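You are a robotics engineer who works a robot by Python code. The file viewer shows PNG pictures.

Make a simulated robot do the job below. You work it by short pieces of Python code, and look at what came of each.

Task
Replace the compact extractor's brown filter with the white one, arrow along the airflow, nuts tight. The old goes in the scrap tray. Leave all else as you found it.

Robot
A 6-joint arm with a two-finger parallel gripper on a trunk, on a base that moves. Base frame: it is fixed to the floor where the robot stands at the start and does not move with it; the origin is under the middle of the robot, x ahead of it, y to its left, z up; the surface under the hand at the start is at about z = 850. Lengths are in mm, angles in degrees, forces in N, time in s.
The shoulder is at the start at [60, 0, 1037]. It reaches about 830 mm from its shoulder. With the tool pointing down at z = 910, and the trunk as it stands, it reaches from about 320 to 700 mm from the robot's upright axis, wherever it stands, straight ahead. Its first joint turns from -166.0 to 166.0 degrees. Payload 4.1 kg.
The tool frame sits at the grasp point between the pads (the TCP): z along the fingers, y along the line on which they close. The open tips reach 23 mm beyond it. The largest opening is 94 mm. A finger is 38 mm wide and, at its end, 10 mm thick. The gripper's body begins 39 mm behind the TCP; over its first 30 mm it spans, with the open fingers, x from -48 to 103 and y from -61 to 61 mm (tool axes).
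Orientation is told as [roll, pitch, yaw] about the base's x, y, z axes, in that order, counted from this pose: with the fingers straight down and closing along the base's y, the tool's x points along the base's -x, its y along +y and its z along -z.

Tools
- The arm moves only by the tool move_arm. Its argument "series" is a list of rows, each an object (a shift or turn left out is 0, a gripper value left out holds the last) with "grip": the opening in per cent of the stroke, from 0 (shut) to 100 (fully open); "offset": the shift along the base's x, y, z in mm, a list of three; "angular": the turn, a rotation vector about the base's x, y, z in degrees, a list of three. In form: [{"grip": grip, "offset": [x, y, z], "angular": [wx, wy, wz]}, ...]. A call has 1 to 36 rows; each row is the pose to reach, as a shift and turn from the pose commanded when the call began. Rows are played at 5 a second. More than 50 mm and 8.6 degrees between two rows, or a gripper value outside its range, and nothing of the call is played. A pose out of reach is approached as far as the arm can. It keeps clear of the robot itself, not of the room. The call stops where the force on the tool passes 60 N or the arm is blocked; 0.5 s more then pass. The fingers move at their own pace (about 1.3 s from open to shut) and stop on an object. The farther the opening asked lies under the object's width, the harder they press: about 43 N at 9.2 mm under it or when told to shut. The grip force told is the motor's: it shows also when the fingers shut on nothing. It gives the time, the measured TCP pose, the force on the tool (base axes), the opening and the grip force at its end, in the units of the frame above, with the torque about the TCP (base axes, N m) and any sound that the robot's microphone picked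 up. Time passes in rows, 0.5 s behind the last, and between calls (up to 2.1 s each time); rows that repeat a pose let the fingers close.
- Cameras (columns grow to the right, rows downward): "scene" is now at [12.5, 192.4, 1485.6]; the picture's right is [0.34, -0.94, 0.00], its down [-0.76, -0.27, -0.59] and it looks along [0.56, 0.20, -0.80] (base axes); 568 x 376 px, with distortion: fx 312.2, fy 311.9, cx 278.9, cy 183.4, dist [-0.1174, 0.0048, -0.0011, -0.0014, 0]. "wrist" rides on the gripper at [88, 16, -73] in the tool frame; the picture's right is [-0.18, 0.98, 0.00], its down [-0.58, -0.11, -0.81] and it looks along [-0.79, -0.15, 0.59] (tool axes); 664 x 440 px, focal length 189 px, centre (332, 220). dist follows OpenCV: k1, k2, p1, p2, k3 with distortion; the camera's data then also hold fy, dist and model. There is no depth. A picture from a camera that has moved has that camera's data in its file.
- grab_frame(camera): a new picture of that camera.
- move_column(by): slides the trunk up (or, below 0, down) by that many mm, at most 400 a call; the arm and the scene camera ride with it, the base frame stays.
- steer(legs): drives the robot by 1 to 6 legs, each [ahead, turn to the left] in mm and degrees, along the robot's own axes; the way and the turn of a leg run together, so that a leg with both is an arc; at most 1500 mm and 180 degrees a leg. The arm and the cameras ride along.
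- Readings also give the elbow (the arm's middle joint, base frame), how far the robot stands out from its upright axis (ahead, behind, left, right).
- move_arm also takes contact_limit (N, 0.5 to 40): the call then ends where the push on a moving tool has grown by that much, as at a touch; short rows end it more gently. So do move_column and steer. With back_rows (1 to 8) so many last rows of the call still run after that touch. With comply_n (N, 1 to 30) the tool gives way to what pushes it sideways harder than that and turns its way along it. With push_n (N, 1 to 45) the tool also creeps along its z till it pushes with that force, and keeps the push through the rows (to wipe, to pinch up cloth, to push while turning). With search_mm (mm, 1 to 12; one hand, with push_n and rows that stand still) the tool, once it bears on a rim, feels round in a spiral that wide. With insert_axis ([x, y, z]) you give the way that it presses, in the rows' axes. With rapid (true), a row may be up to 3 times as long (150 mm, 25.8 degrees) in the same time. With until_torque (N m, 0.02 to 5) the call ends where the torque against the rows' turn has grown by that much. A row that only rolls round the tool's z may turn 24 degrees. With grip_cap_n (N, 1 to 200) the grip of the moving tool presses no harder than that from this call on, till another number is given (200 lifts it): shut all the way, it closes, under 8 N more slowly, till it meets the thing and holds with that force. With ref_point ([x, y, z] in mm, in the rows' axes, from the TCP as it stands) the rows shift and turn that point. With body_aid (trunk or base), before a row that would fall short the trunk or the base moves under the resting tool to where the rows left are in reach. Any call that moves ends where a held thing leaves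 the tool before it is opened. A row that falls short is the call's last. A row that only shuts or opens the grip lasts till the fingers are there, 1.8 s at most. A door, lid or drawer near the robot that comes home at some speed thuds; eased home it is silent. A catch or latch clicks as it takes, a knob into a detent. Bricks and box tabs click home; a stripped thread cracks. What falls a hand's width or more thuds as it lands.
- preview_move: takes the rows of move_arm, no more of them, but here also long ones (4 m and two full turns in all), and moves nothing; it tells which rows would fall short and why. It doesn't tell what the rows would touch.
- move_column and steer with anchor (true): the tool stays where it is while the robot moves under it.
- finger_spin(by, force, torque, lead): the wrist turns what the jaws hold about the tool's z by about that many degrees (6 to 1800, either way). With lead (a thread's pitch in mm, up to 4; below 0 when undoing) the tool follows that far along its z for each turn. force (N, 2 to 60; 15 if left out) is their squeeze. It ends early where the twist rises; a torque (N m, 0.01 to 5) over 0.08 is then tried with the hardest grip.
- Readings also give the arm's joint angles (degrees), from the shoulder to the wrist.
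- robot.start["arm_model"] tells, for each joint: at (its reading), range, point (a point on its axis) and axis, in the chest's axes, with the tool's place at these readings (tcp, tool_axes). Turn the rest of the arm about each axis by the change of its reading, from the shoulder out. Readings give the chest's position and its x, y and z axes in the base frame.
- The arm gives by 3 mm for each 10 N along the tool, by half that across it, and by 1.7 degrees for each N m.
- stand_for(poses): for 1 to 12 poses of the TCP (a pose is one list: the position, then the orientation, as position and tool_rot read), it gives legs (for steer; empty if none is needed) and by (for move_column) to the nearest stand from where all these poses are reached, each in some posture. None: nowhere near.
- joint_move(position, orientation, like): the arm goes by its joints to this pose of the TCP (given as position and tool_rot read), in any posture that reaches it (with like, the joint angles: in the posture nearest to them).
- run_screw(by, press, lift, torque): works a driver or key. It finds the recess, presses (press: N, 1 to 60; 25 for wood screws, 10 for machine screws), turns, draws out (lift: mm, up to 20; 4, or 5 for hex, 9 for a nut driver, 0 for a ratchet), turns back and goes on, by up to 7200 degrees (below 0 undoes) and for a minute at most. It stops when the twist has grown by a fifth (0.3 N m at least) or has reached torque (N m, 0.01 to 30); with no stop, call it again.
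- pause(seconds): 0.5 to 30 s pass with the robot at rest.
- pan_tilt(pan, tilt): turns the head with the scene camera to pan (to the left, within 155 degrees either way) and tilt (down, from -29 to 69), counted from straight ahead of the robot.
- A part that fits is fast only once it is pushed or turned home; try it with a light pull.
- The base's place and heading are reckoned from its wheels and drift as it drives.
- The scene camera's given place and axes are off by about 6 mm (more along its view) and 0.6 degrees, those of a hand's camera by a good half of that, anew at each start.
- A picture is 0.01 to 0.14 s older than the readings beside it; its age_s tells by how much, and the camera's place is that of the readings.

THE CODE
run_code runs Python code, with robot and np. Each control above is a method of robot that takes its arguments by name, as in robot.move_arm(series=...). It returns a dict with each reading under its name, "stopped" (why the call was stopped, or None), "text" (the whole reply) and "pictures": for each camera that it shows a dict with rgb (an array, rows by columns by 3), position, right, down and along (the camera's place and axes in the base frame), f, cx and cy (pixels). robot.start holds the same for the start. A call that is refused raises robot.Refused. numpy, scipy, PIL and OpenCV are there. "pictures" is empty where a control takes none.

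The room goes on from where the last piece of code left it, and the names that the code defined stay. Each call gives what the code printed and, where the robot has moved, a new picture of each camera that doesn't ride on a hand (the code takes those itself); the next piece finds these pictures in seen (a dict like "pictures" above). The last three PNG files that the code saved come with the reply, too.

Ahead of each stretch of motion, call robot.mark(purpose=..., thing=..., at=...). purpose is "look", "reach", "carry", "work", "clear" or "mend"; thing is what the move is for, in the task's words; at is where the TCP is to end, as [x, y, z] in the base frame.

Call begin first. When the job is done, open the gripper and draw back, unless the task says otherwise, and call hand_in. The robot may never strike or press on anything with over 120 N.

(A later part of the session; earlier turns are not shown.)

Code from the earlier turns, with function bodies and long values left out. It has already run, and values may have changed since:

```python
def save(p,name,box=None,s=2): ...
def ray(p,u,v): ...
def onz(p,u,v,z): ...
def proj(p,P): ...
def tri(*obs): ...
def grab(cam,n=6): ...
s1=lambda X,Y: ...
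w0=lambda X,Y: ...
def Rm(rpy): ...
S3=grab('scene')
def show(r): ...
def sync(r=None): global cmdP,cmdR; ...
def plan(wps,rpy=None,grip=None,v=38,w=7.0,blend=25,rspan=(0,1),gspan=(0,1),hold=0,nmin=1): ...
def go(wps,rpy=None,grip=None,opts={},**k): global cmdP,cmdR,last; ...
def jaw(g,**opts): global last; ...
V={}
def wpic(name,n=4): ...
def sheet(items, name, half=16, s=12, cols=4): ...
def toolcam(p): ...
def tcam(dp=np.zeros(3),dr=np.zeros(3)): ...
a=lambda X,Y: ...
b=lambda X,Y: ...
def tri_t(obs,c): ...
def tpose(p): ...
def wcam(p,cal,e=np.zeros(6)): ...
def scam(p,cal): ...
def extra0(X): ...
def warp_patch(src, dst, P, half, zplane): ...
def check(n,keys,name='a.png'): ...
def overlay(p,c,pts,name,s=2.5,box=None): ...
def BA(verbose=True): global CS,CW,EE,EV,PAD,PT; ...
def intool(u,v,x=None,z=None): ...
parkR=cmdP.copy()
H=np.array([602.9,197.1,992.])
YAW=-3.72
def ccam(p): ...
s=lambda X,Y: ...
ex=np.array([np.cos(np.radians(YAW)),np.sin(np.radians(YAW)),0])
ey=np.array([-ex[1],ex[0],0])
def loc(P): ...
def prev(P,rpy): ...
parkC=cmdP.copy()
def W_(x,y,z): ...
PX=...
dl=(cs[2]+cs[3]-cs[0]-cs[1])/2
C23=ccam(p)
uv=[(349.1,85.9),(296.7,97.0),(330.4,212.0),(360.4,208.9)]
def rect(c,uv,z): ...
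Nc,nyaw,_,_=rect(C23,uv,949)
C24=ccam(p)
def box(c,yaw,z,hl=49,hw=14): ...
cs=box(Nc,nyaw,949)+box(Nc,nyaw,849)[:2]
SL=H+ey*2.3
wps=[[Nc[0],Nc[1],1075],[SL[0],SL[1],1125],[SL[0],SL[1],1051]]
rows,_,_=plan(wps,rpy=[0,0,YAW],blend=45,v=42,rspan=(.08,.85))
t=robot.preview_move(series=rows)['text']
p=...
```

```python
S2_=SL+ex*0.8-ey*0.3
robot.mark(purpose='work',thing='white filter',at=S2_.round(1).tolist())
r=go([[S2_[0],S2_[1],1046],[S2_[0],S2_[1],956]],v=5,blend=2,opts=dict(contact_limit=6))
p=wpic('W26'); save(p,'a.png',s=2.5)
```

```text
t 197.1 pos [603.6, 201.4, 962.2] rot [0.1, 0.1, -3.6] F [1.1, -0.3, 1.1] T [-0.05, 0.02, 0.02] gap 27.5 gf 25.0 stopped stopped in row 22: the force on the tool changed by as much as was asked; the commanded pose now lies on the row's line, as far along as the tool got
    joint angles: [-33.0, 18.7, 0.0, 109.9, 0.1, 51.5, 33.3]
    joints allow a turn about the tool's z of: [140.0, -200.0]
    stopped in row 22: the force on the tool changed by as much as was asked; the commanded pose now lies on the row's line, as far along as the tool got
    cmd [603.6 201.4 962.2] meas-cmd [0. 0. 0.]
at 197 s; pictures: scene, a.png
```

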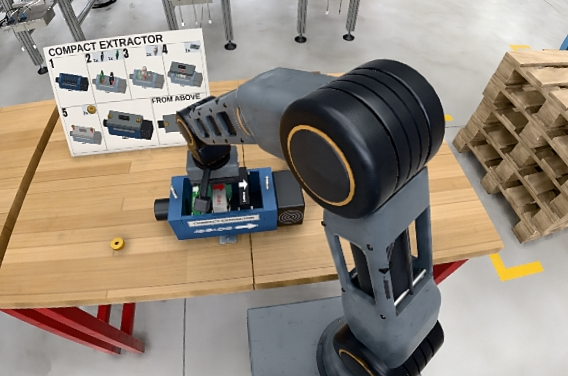

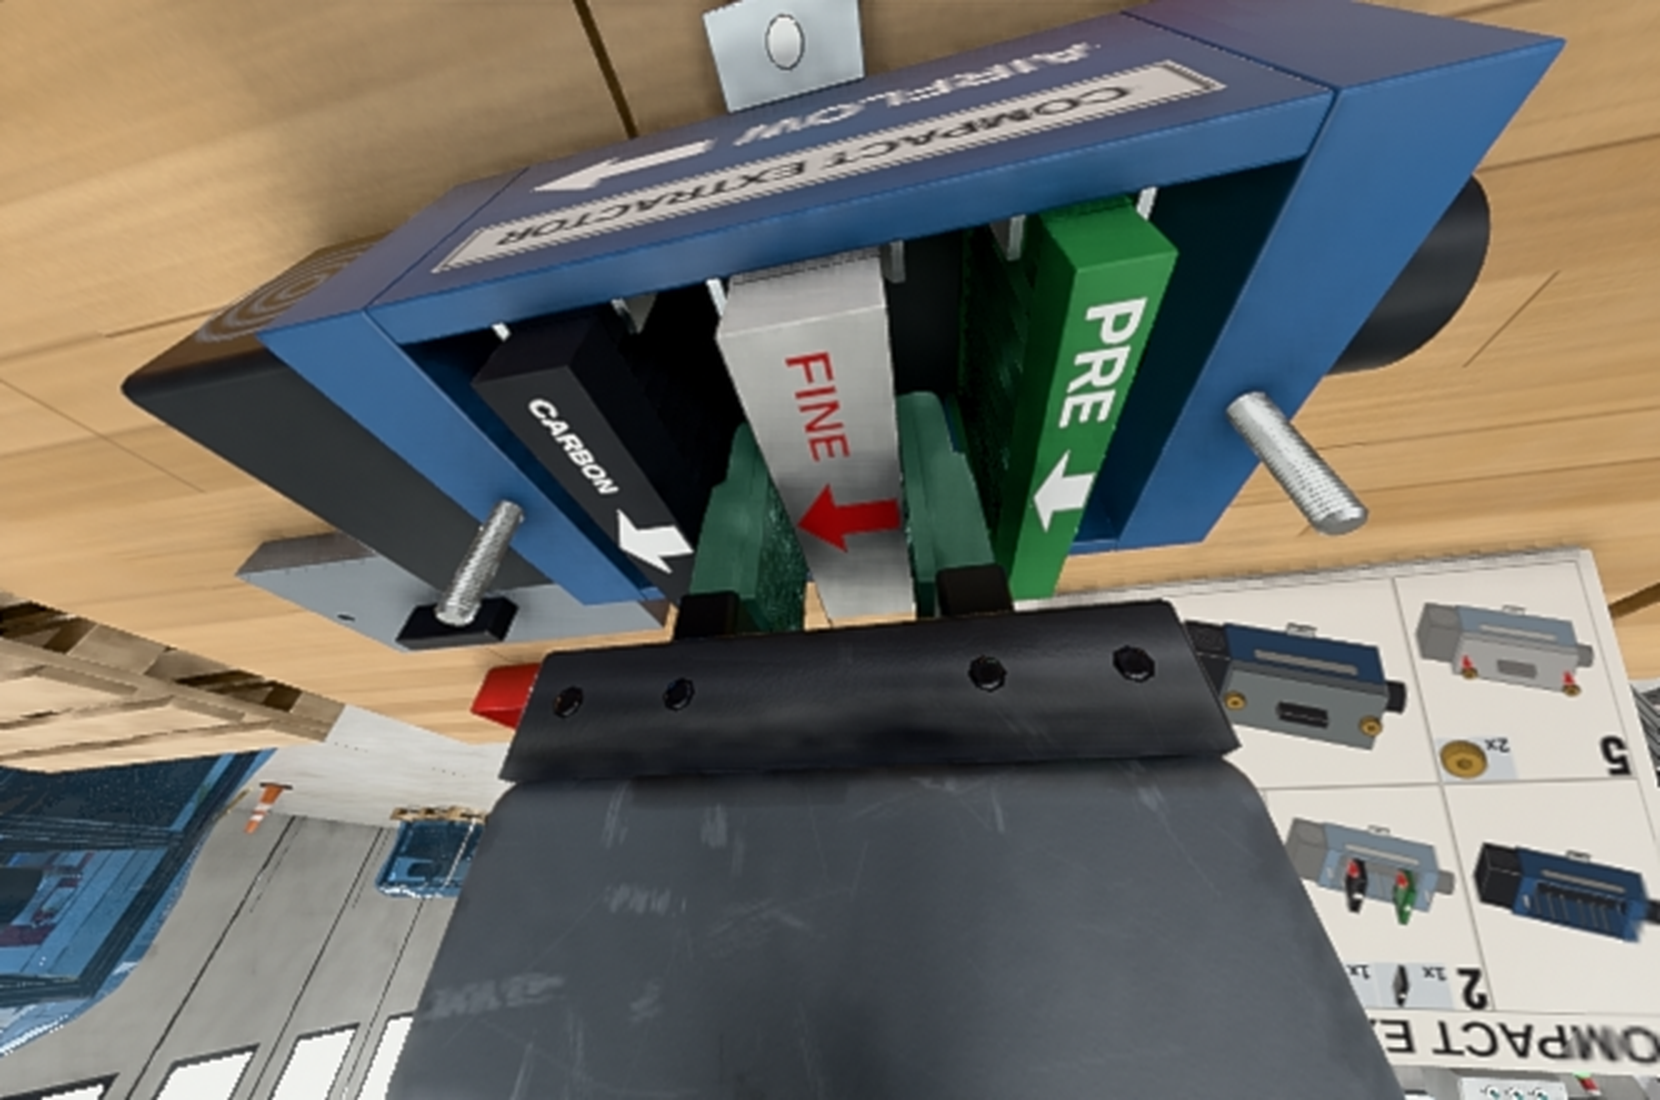

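```python
cmdP=np.array([S2_[0],S2_[1],961.8]); cmdR=Rm([0,0,YAW])
robot.mark(purpose='clear',thing='white filter',at=[604,199,1020])
jaw(43,grip_cap_n=200)
robot.mark(purpose='reach',thing='cover',at=parkC.round(1).tolist())
go([[cmdP[0],cmdP[1],1045],[725,-85,1005],parkC+[0,0,.3]],rpy=[0,0,90+YAW],blend=38,v=42,w=8.3,rspan=(.1,.88))
p=wpic('W27'); save(p,'a.png',s=2)
def blendpic(p,q,name,box=None,s=3):
    a=np.asarray(p['rgb']).mean(2); b=np.asarray(q['rgb']).mean(2); a=a/a.mean()*110; b=b/b.mean()*110
    save({'rgb':np.clip(np.dstack([a,b,b]),0,255)},name,box=box,s=s)
blendpic(V['W15'],p,'b.png',box=(120,0,520,260),s=4)
S8=grab('scene'); save(S8,'c.png',box=(145,145,315,250),s=8)
```

```text
t 197.8 pos [603.5, 201.5, 962.1] rot [0.1, 0.1, -3.6] F [0.4, 0.3, 0.2] T [0.01, -0.02, 0.01] gap 40.3 gf 0.1 stopped None
    mean force: [-0.03, 0.08, 0.2]
    joint angles: [-33.0, 18.7, 0.0, 109.9, 0.1, 51.4, 33.3]
    joints allow a turn about the tool's z of: [140.0, -200.0]
t 201.7 pos [723.8, -83.6, 900.3] rot [0.2, 0.2, 86.4] F [-0.8, 1.0, -0.7] T [-0.01, 0.03, -0.04] gap 40.3 gf 0.0 stopped None
    joint angles: [5.5, 35.7, 0.0, 94.7, -0.3, 49.9, -94.9]
    joints allow a turn about the tool's z of: [260.0, -70.0]
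    cmd [725.  -85.  901.5] meas-cmd [-1.2  1.4 -1.2]
at 202 s; pictures: scene, a.png, b.png, c.png
```

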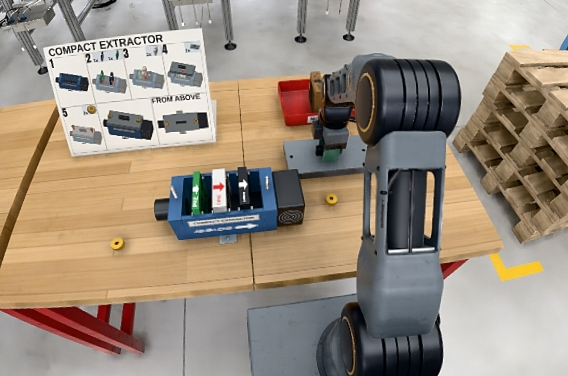

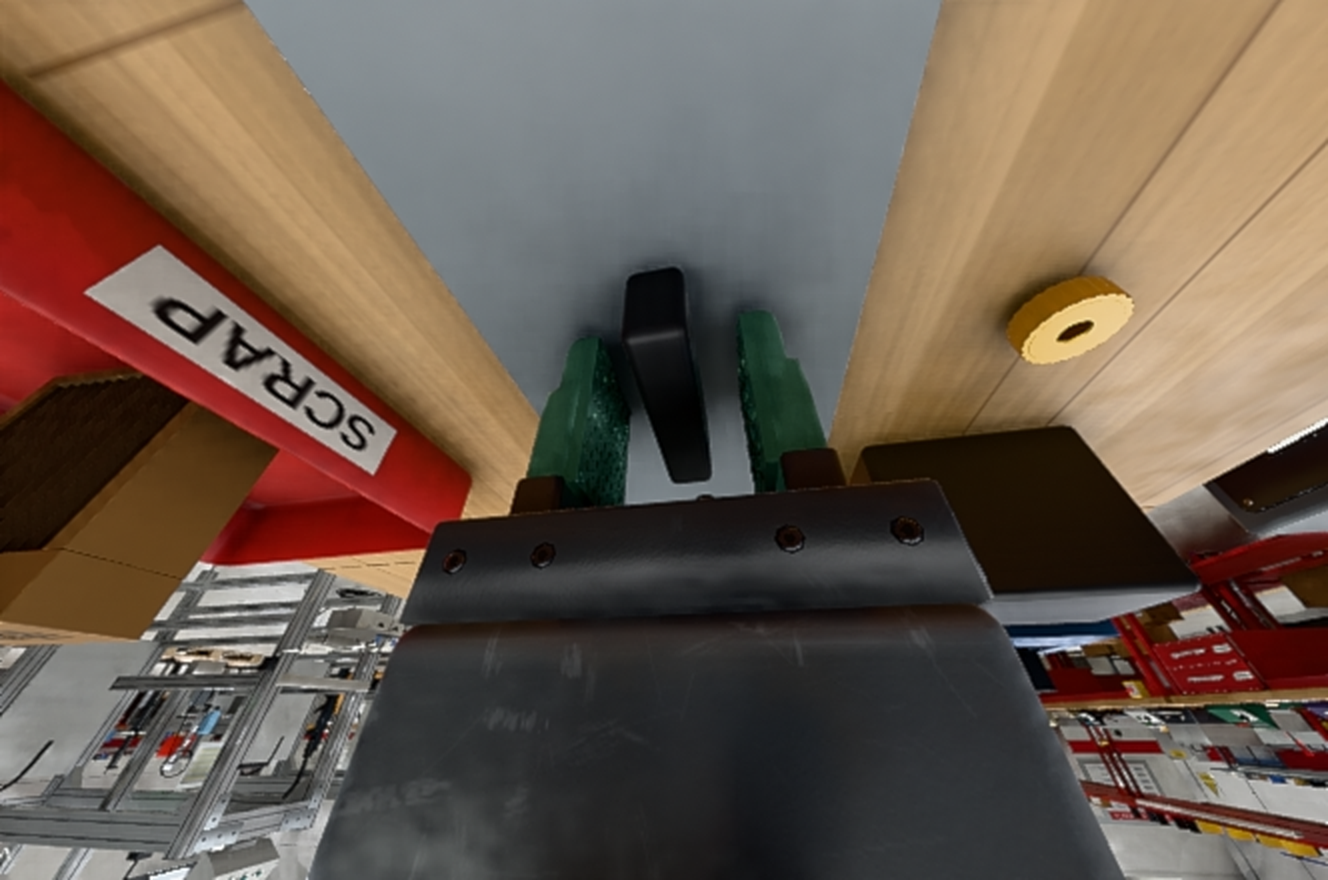

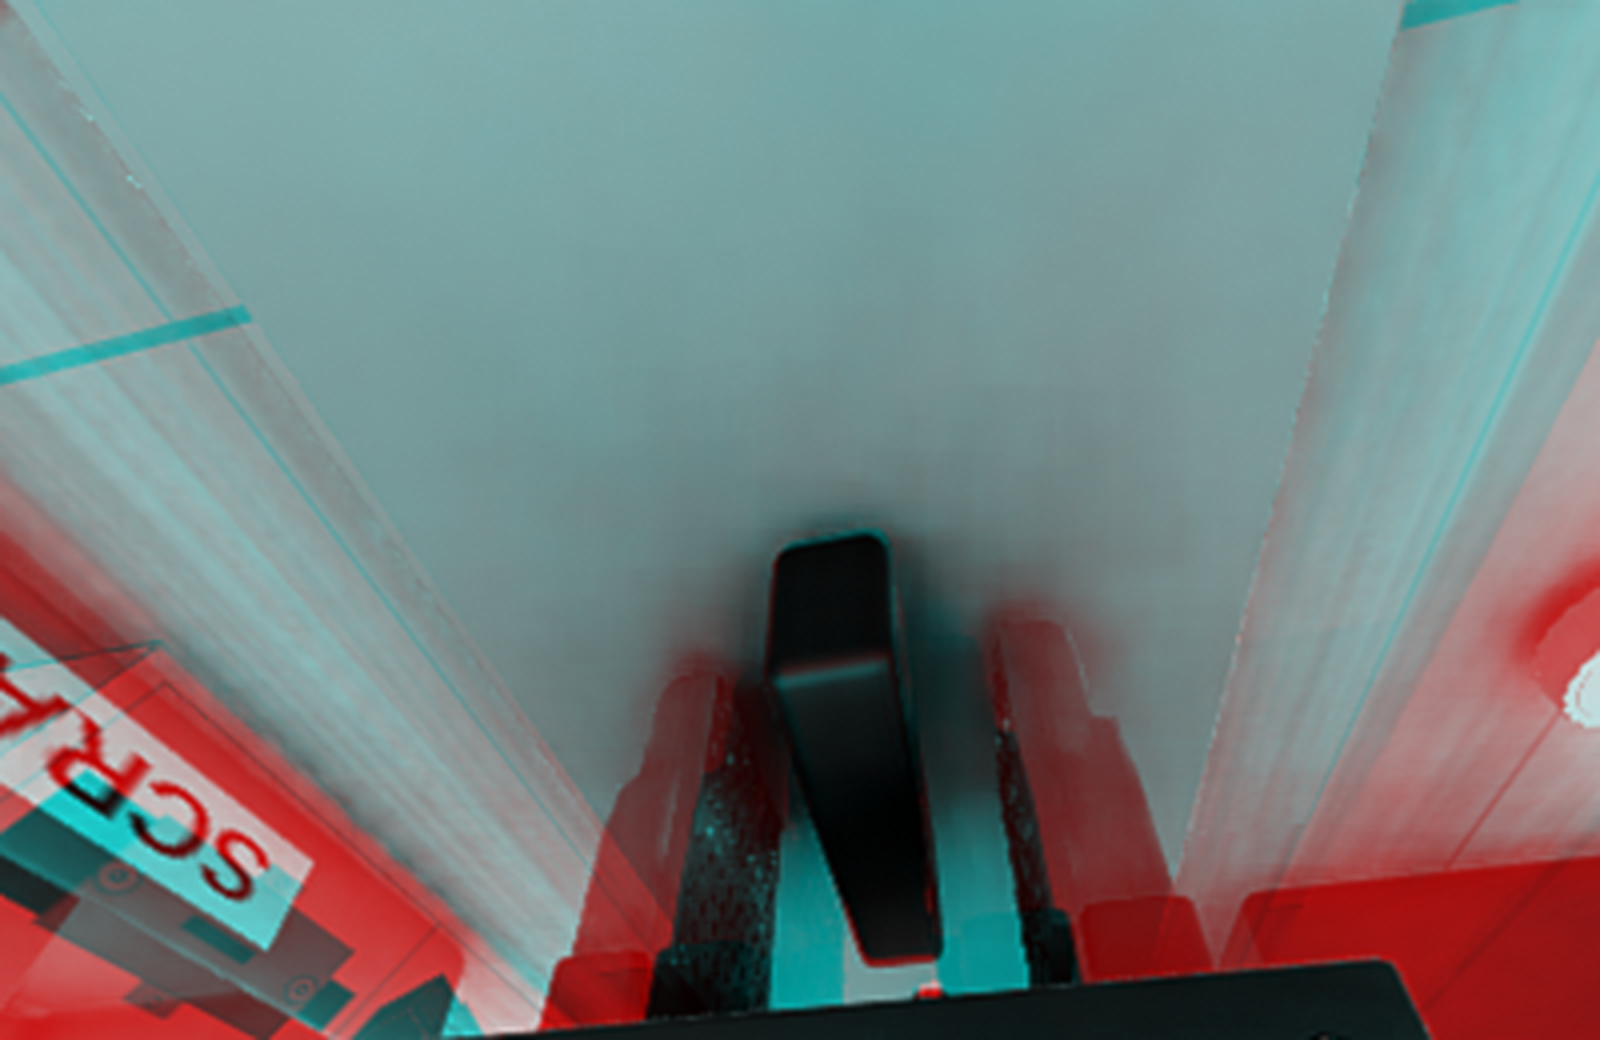

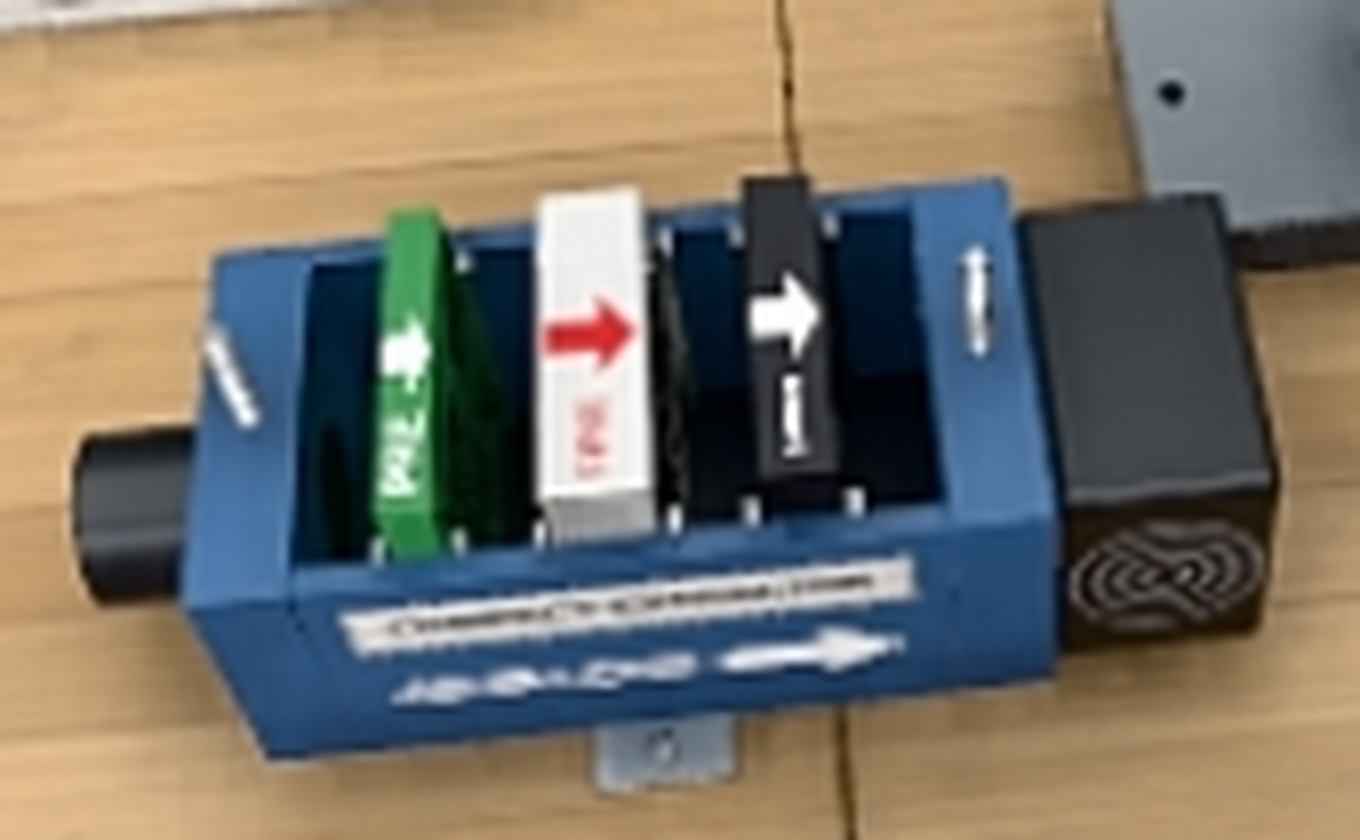

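```python
jaw(0)
robot.mark(purpose='carry',thing='cover',at=H.tolist())
go([[725,-85,1042],[H[0],H[1],1070],H+[0,0,45]],blend=45,v=40)
p=wpic('W28'); blendpic(V['W16'],p,'a.png',s=2.5); blendpic(V['W16'],p,'b.png',box=(270,110,400,260),s=7)
```

```text
t 202.6 pos [723.9, -83.5, 900.3] rot [0.1, 0.2, 86.4] F [-0.4, 0.3, -0.9] T [0.0, -0.05, 0.03] gap 15.7 gf 42.6 stopped None
    mean force: [0.0, -0.04, 0.1]
    joint angles: [5.5, 35.7, 0.0, 94.8, -0.3, 49.7, -95.0]
    joints allow a turn about the tool's z of: [260.0, -70.0]
t 205.8 pos [603.8, 198.2, 1036.9] rot [0.2, 0.2, 86.4] F [-0.6, -0.3, -4.2] T [0.02, -0.01, 0.0] gap 15.7 gf 43.3 stopped None
    joint angles: [-32.8, 12.5, 0.0, 104.3, 0.0, 63.6, -56.8]
    joints allow a turn about the tool's z of: [230.0, -110.0]
    cmd [ 602.9  197.1 1037. ] meas-cmd [ 0.9  1.1 -0.1]
at 206 s; pictures: scene, a.png, b.png
```

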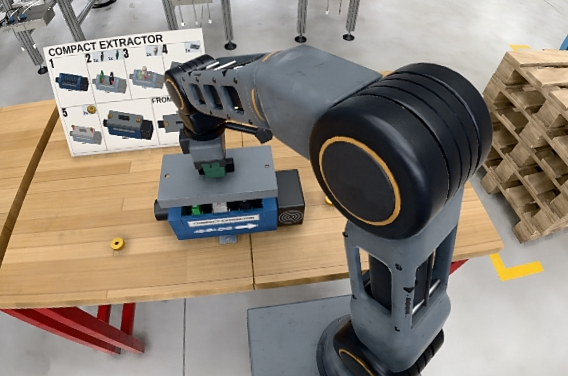

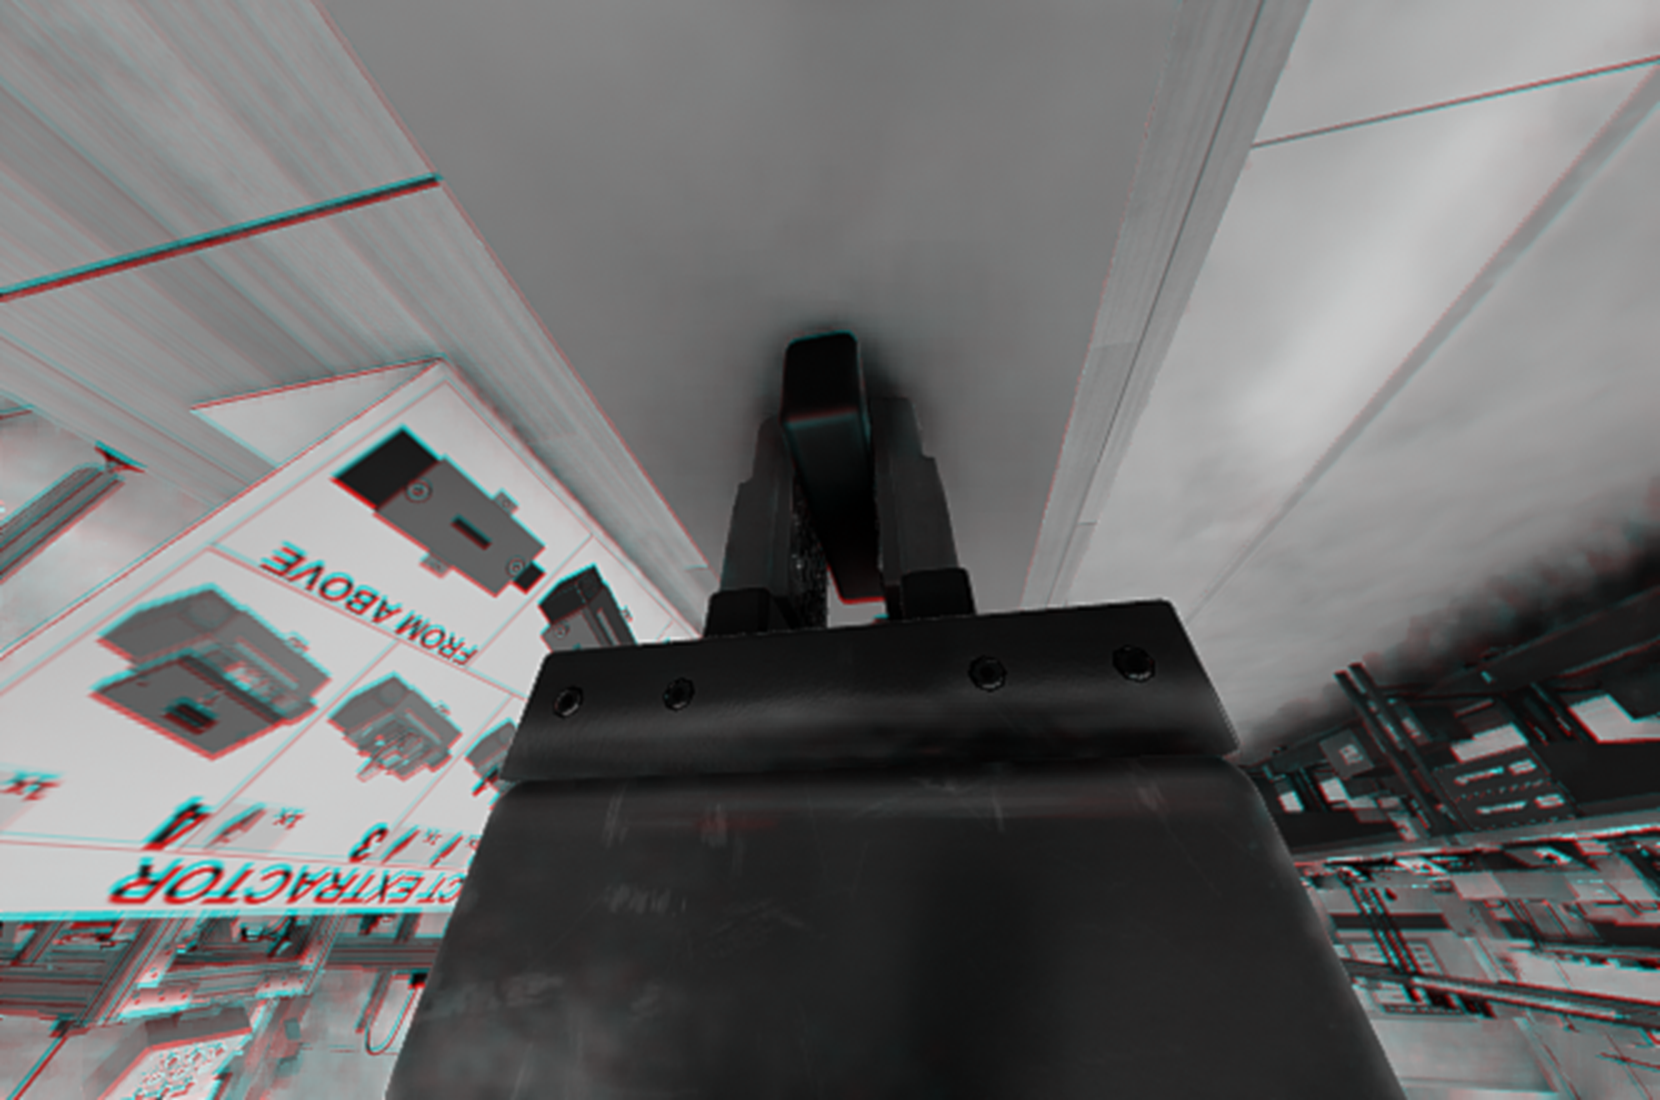

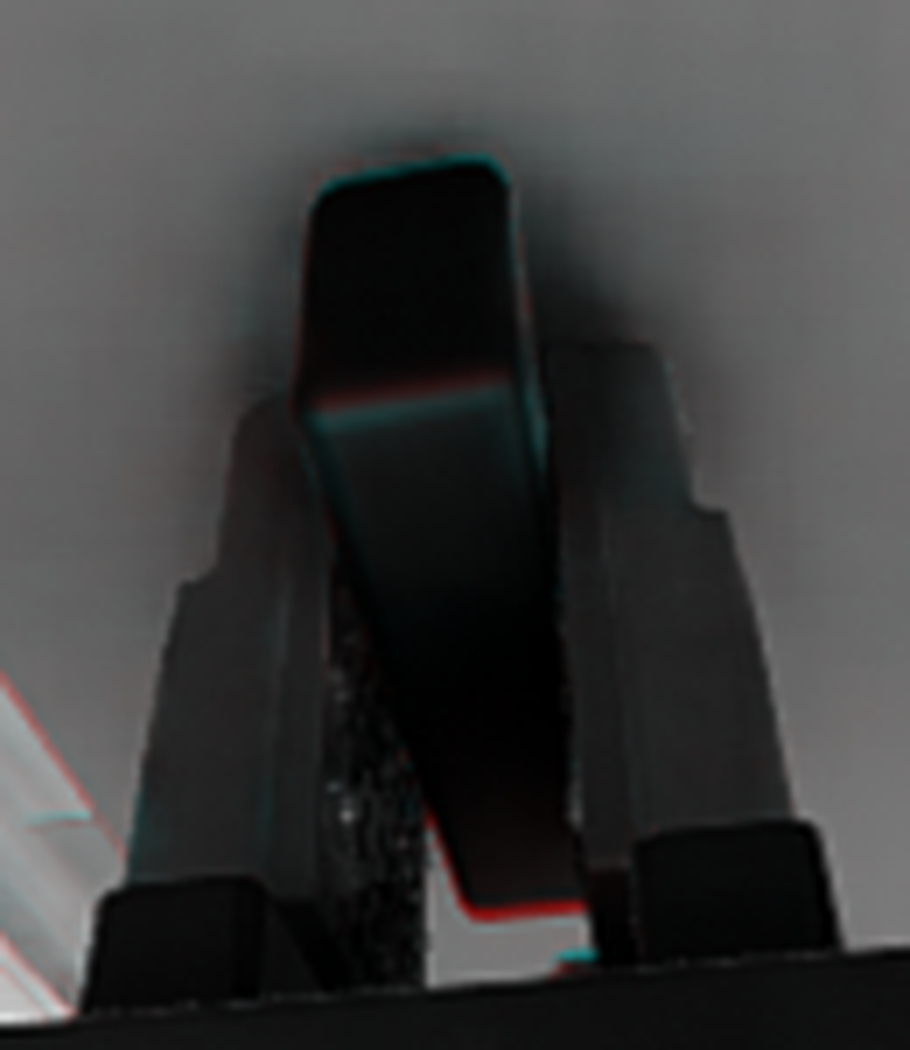

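```python
H2=H+np.array([-0.2,0.4,0])
r=go([H2+[0,0,41],H2+[0,0,-6]],v=4,blend=1.5,opts=dict(contact_limit=7))
p=wpic('W29'); blendpic(V['W15'],p,'a.png',s=2)
S9=grab('scene'); save(S9,'c.png',box=(145,130,315,250),s=8)
```

```text
t 209.3 pos [603.1, 200.3, 990.5] rot [0.1, 0.3, 86.4] F [-0.8, -0.2, -3.9] T [0.11, -0.07, 0.03] gap 15.7 gf 42.7 stopped stopped in row 15: the force on the tool changed by as much as was asked; the commanded pose now lies on the row's line, as far along as the tool got
    joint angles: [-32.9, 15.9, 0.0, 108.2, -0.1, 56.1, -56.6]
    joints allow a turn about the tool's z of: [230.0, -110.0]
    stopped in row 15: the force on the tool changed by as much as was asked; the commanded pose now lies on the row's line, as far along as the tool got
    cmd [603.1 200.3 990.5] meas-cmd [0. 0. 0.]
at 209 s; pictures: scene, a.png, c.png
```

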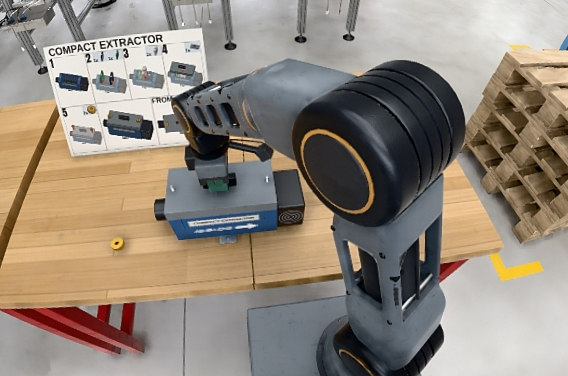

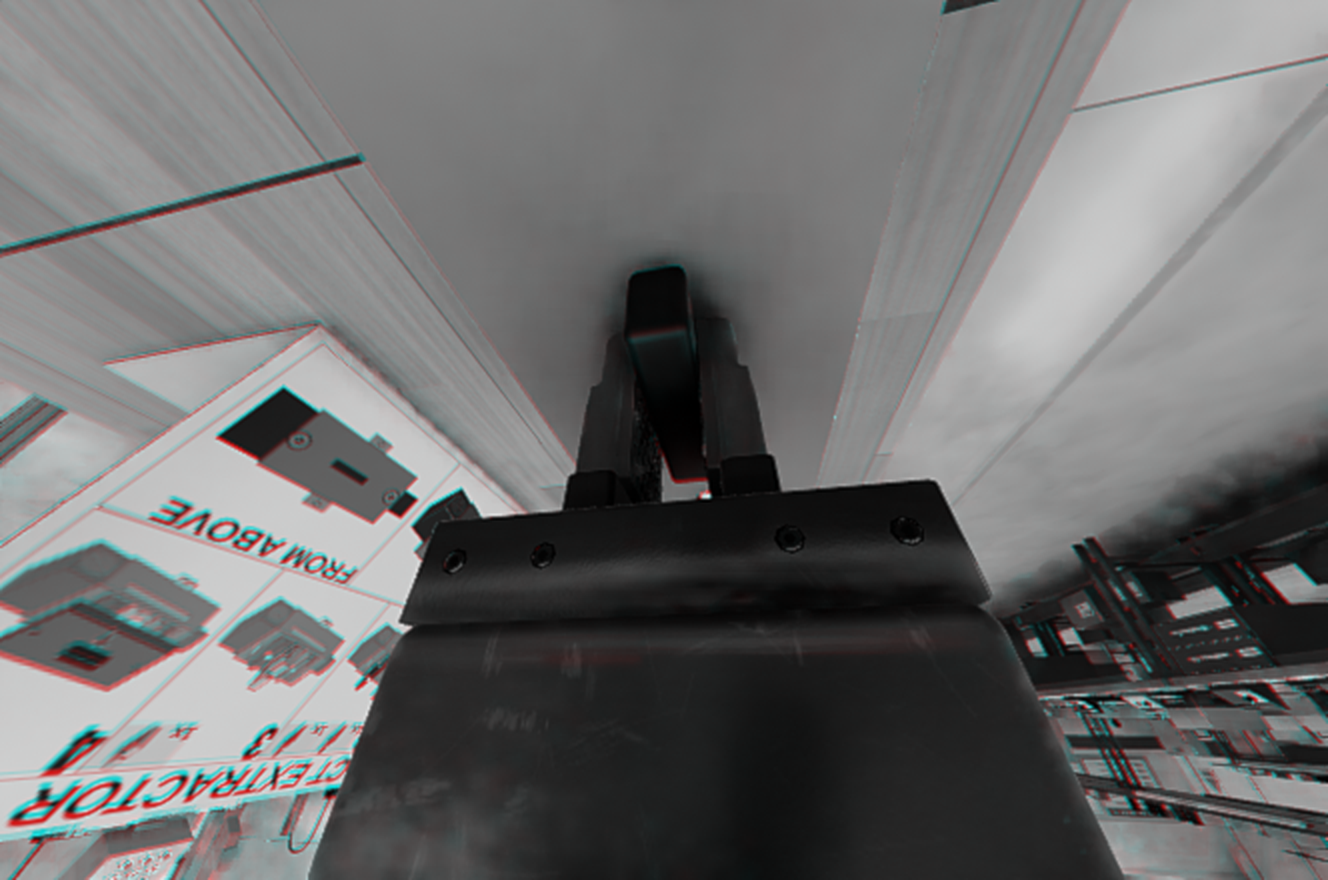

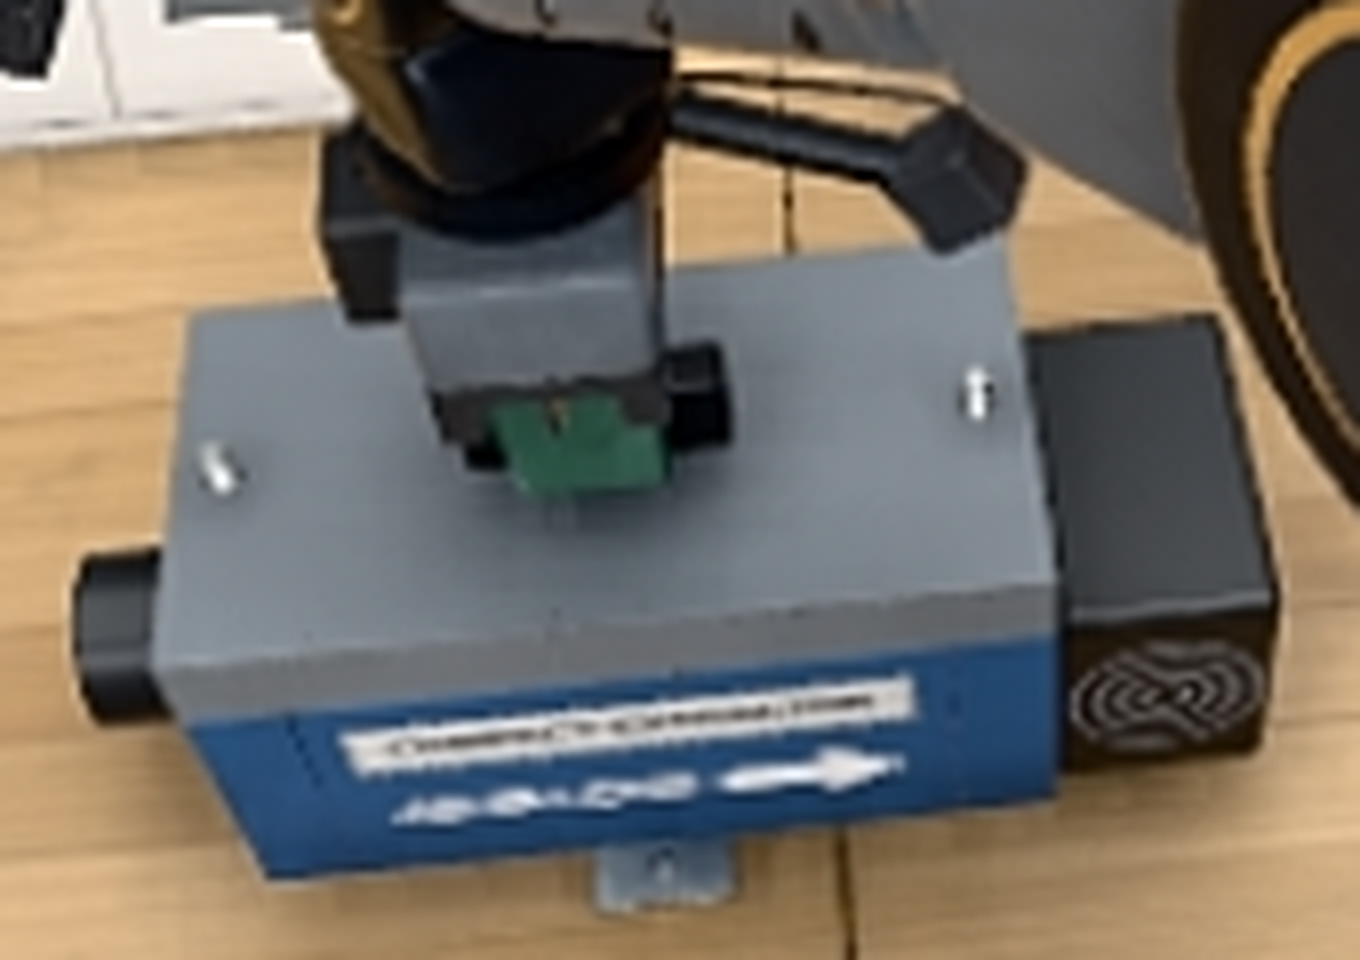

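```python
cmdP=np.array([H2[0],H2[1],990.4]); cmdR=Rm([0.15,0.15,90+YAW])
robot.mark(purpose='clear',thing='cover',at=[603,197,1040])
last=robot.move_arm(series=[{'offset':[0,0,-0.6]},{'offset':[0,0,-0.6],'grip':48}]); show(last); cmdP=cmdP+[0,0,-.6]
robot.mark(purpose='reach',thing='right nut',at=parkR.round(1).tolist())
go([[cmdP[0],cmdP[1],1056],[590,-55,1020],parkR],rpy=[0,0,85],blend=35,v=42)
p=wpic('W30'); blendpic(V['W9'],p,'a.png',box=(240,120,440,270),s=7)
S9=grab('scene'); blendpic(S3,S9,'c.png',box=(145,130,315,250),s=7)
```

```text
t 210.3 pos [603.1, 200.5, 990.4] rot [0.2, 0.3, 86.4] F [0.0, 0.5, -0.1] T [-0.01, -0.02, -0.02] gap 44.6 gf 0.1 stopped None
    joint angles: [-32.9, 15.9, 0.0, 108.2, -0.1, 56.1, -56.6]
    joints allow a turn about the tool's z of: [230.0, -110.0]
t 213.3 pos [589.3, -53.6, 876.7] rot [0.0, 0.0, 85.5] F [0.5, -0.3, 0.2] T [0.01, 0.0, 0.02] gap 44.6 gf 0.1 stopped None
    joint angles: [4.2, 20.1, 0.0, 127.4, 0.1, 32.4, -92.8]
    joints allow a turn about the tool's z of: [260.0, -80.0]
    cmd [590.  -55.  875.3] meas-cmd [-0.7  1.4  1.4]
at 213 s; pictures: scene, a.png, c.png
```

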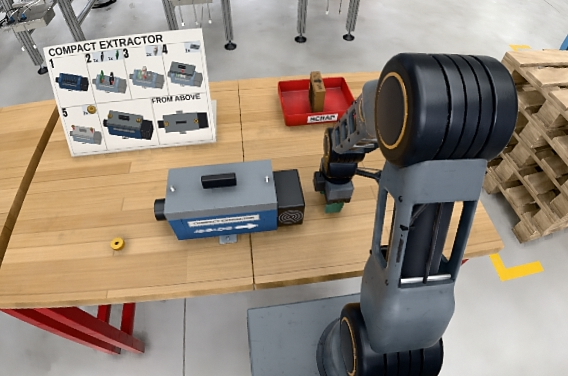

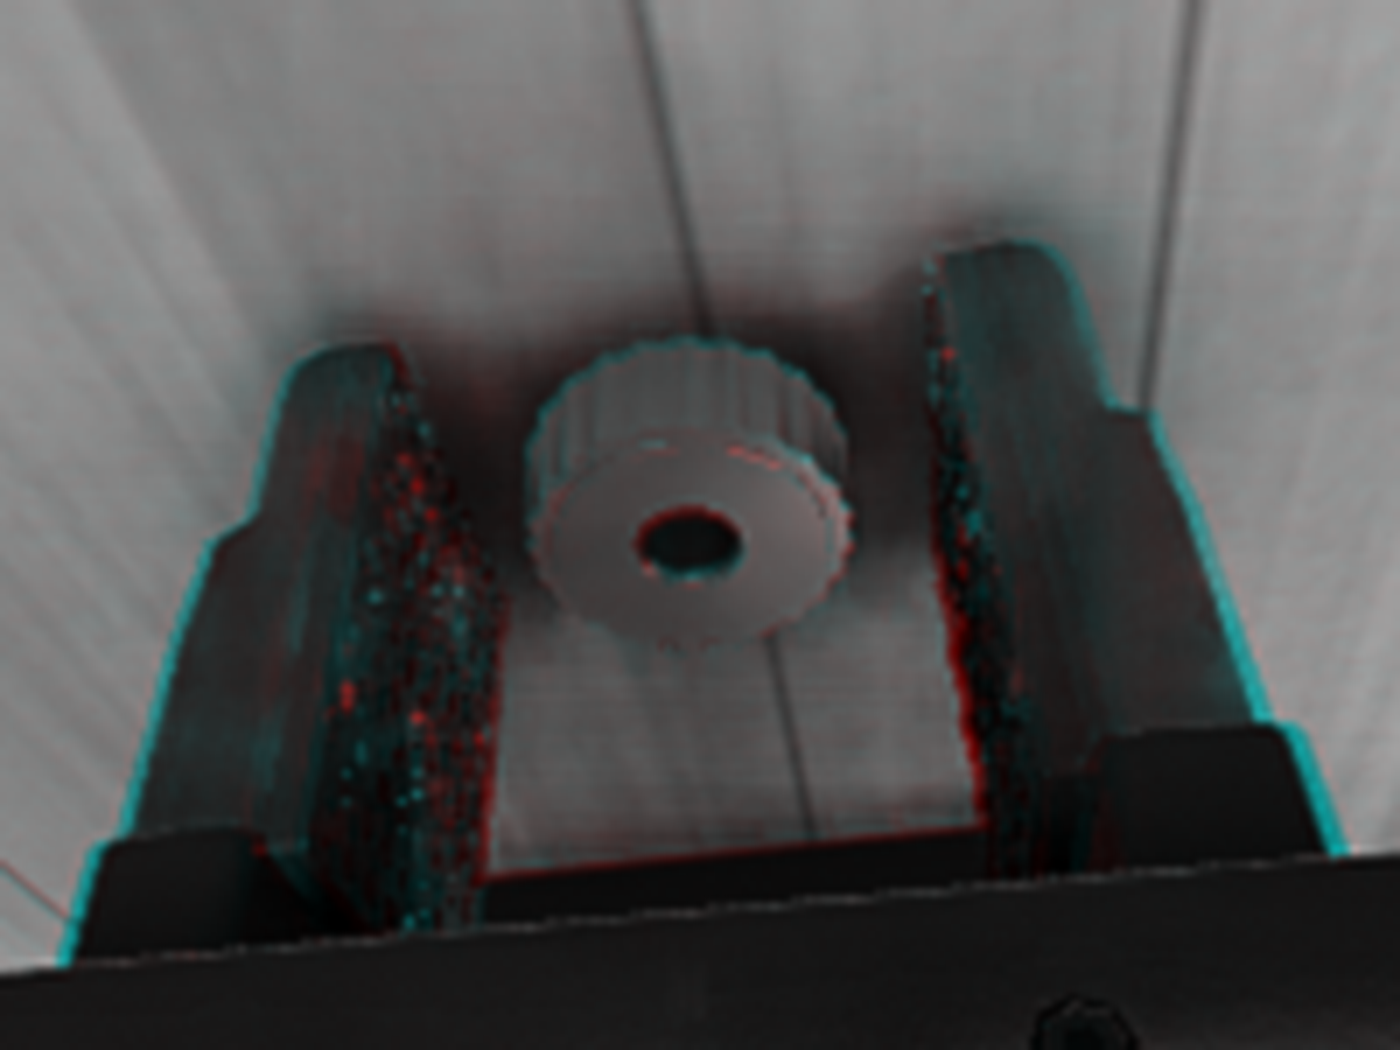

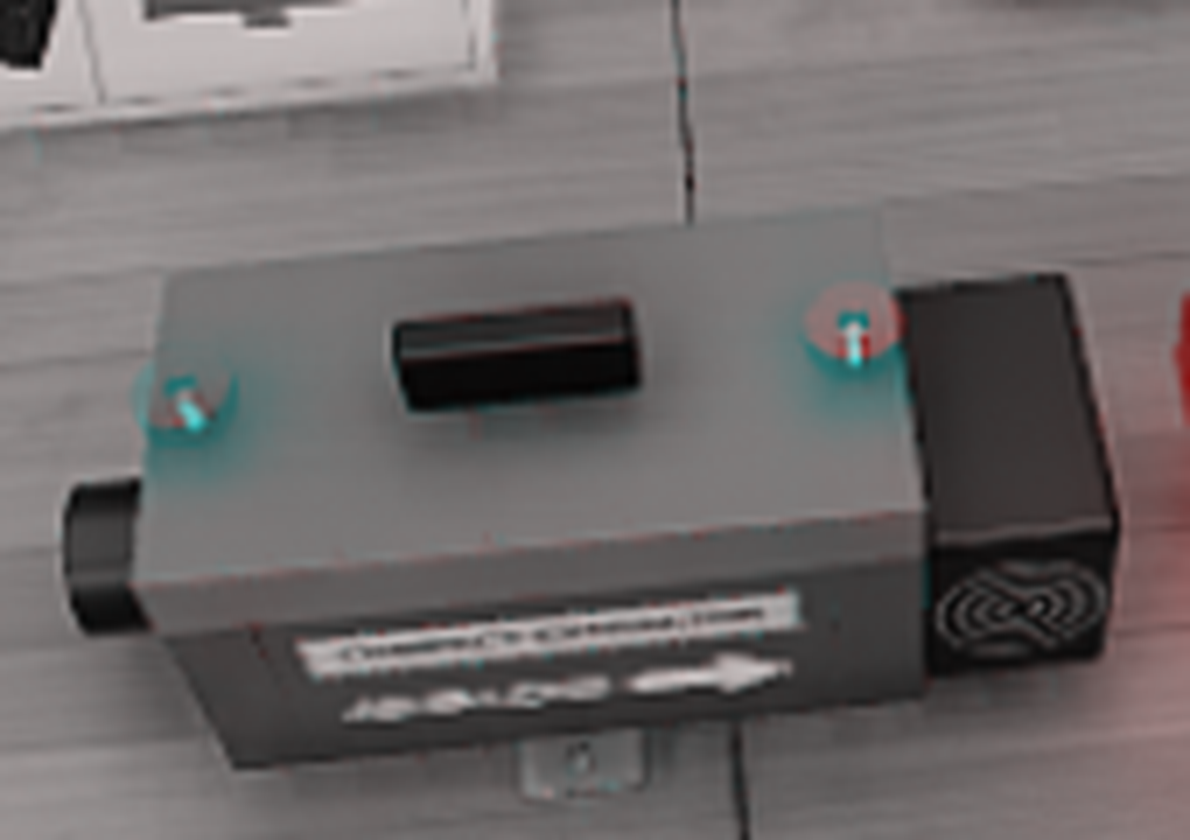

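```python
jaw(0)
sR=np.array([596.5,98.9,978.])
robot.mark(purpose='carry',thing='right nut',at=[596.5,98.9,998])
go([[590,-55,1035],[sR[0],sR[1],1050],[sR[0],sR[1],1014]],rpy=[0,0,165],blend=28,v=40,w=8.3,rspan=(.05,.95))
p=wpic('W31'); C31=ccam(p)
def studpts(s):
    d={}
    for z in(966,978):
        for a in range(0,360,90): d[f'{z}' if a==0 else ' '*(a//90+z-960)]=np.r_[s[:2]+4*np.array([np.cos(np.radians(a)),np.sin(np.radians(a))]),z]
    return d
overlay(p,C31,studpts(sR),'a.png',s=14,box=(295,135,385,225)); overlay(p,C31,PT,'b.png')
```

```text
t 214.7 pos [589.3, -53.6, 877.2] rot [0.0, 0.0, 85.5] F [-0.3, 0.0, 1.1] T [0.0, 0.02, 0.0] gap 29.0 gf 43.2 stopped None
    mean force: [0.1, -0.14, 0.14]
    joint angles: [4.2, 20.0, 0.0, 127.4, 0.1, 32.5, -92.8]
    joints allow a turn about the tool's z of: [260.0, -80.0]
t 217.8 pos [594.8, 100.3, 1015.2] rot [0.2, 0.0, 165.1] F [0.3, -0.4, 0.1] T [0.0, 0.03, 0.01] gap 29.0 gf 43.1 stopped None
    joint angles: [-20.1, 6.2, 0.0, 116.5, -0.1, 57.5, -148.1]
    joints allow a turn about the tool's z of: [320.0, -20.0]
    cmd [ 596.5   98.9 1014. ] meas-cmd [-1.7  1.4  1.2]
at 218 s; pictures: scene, a.png, b.png
```

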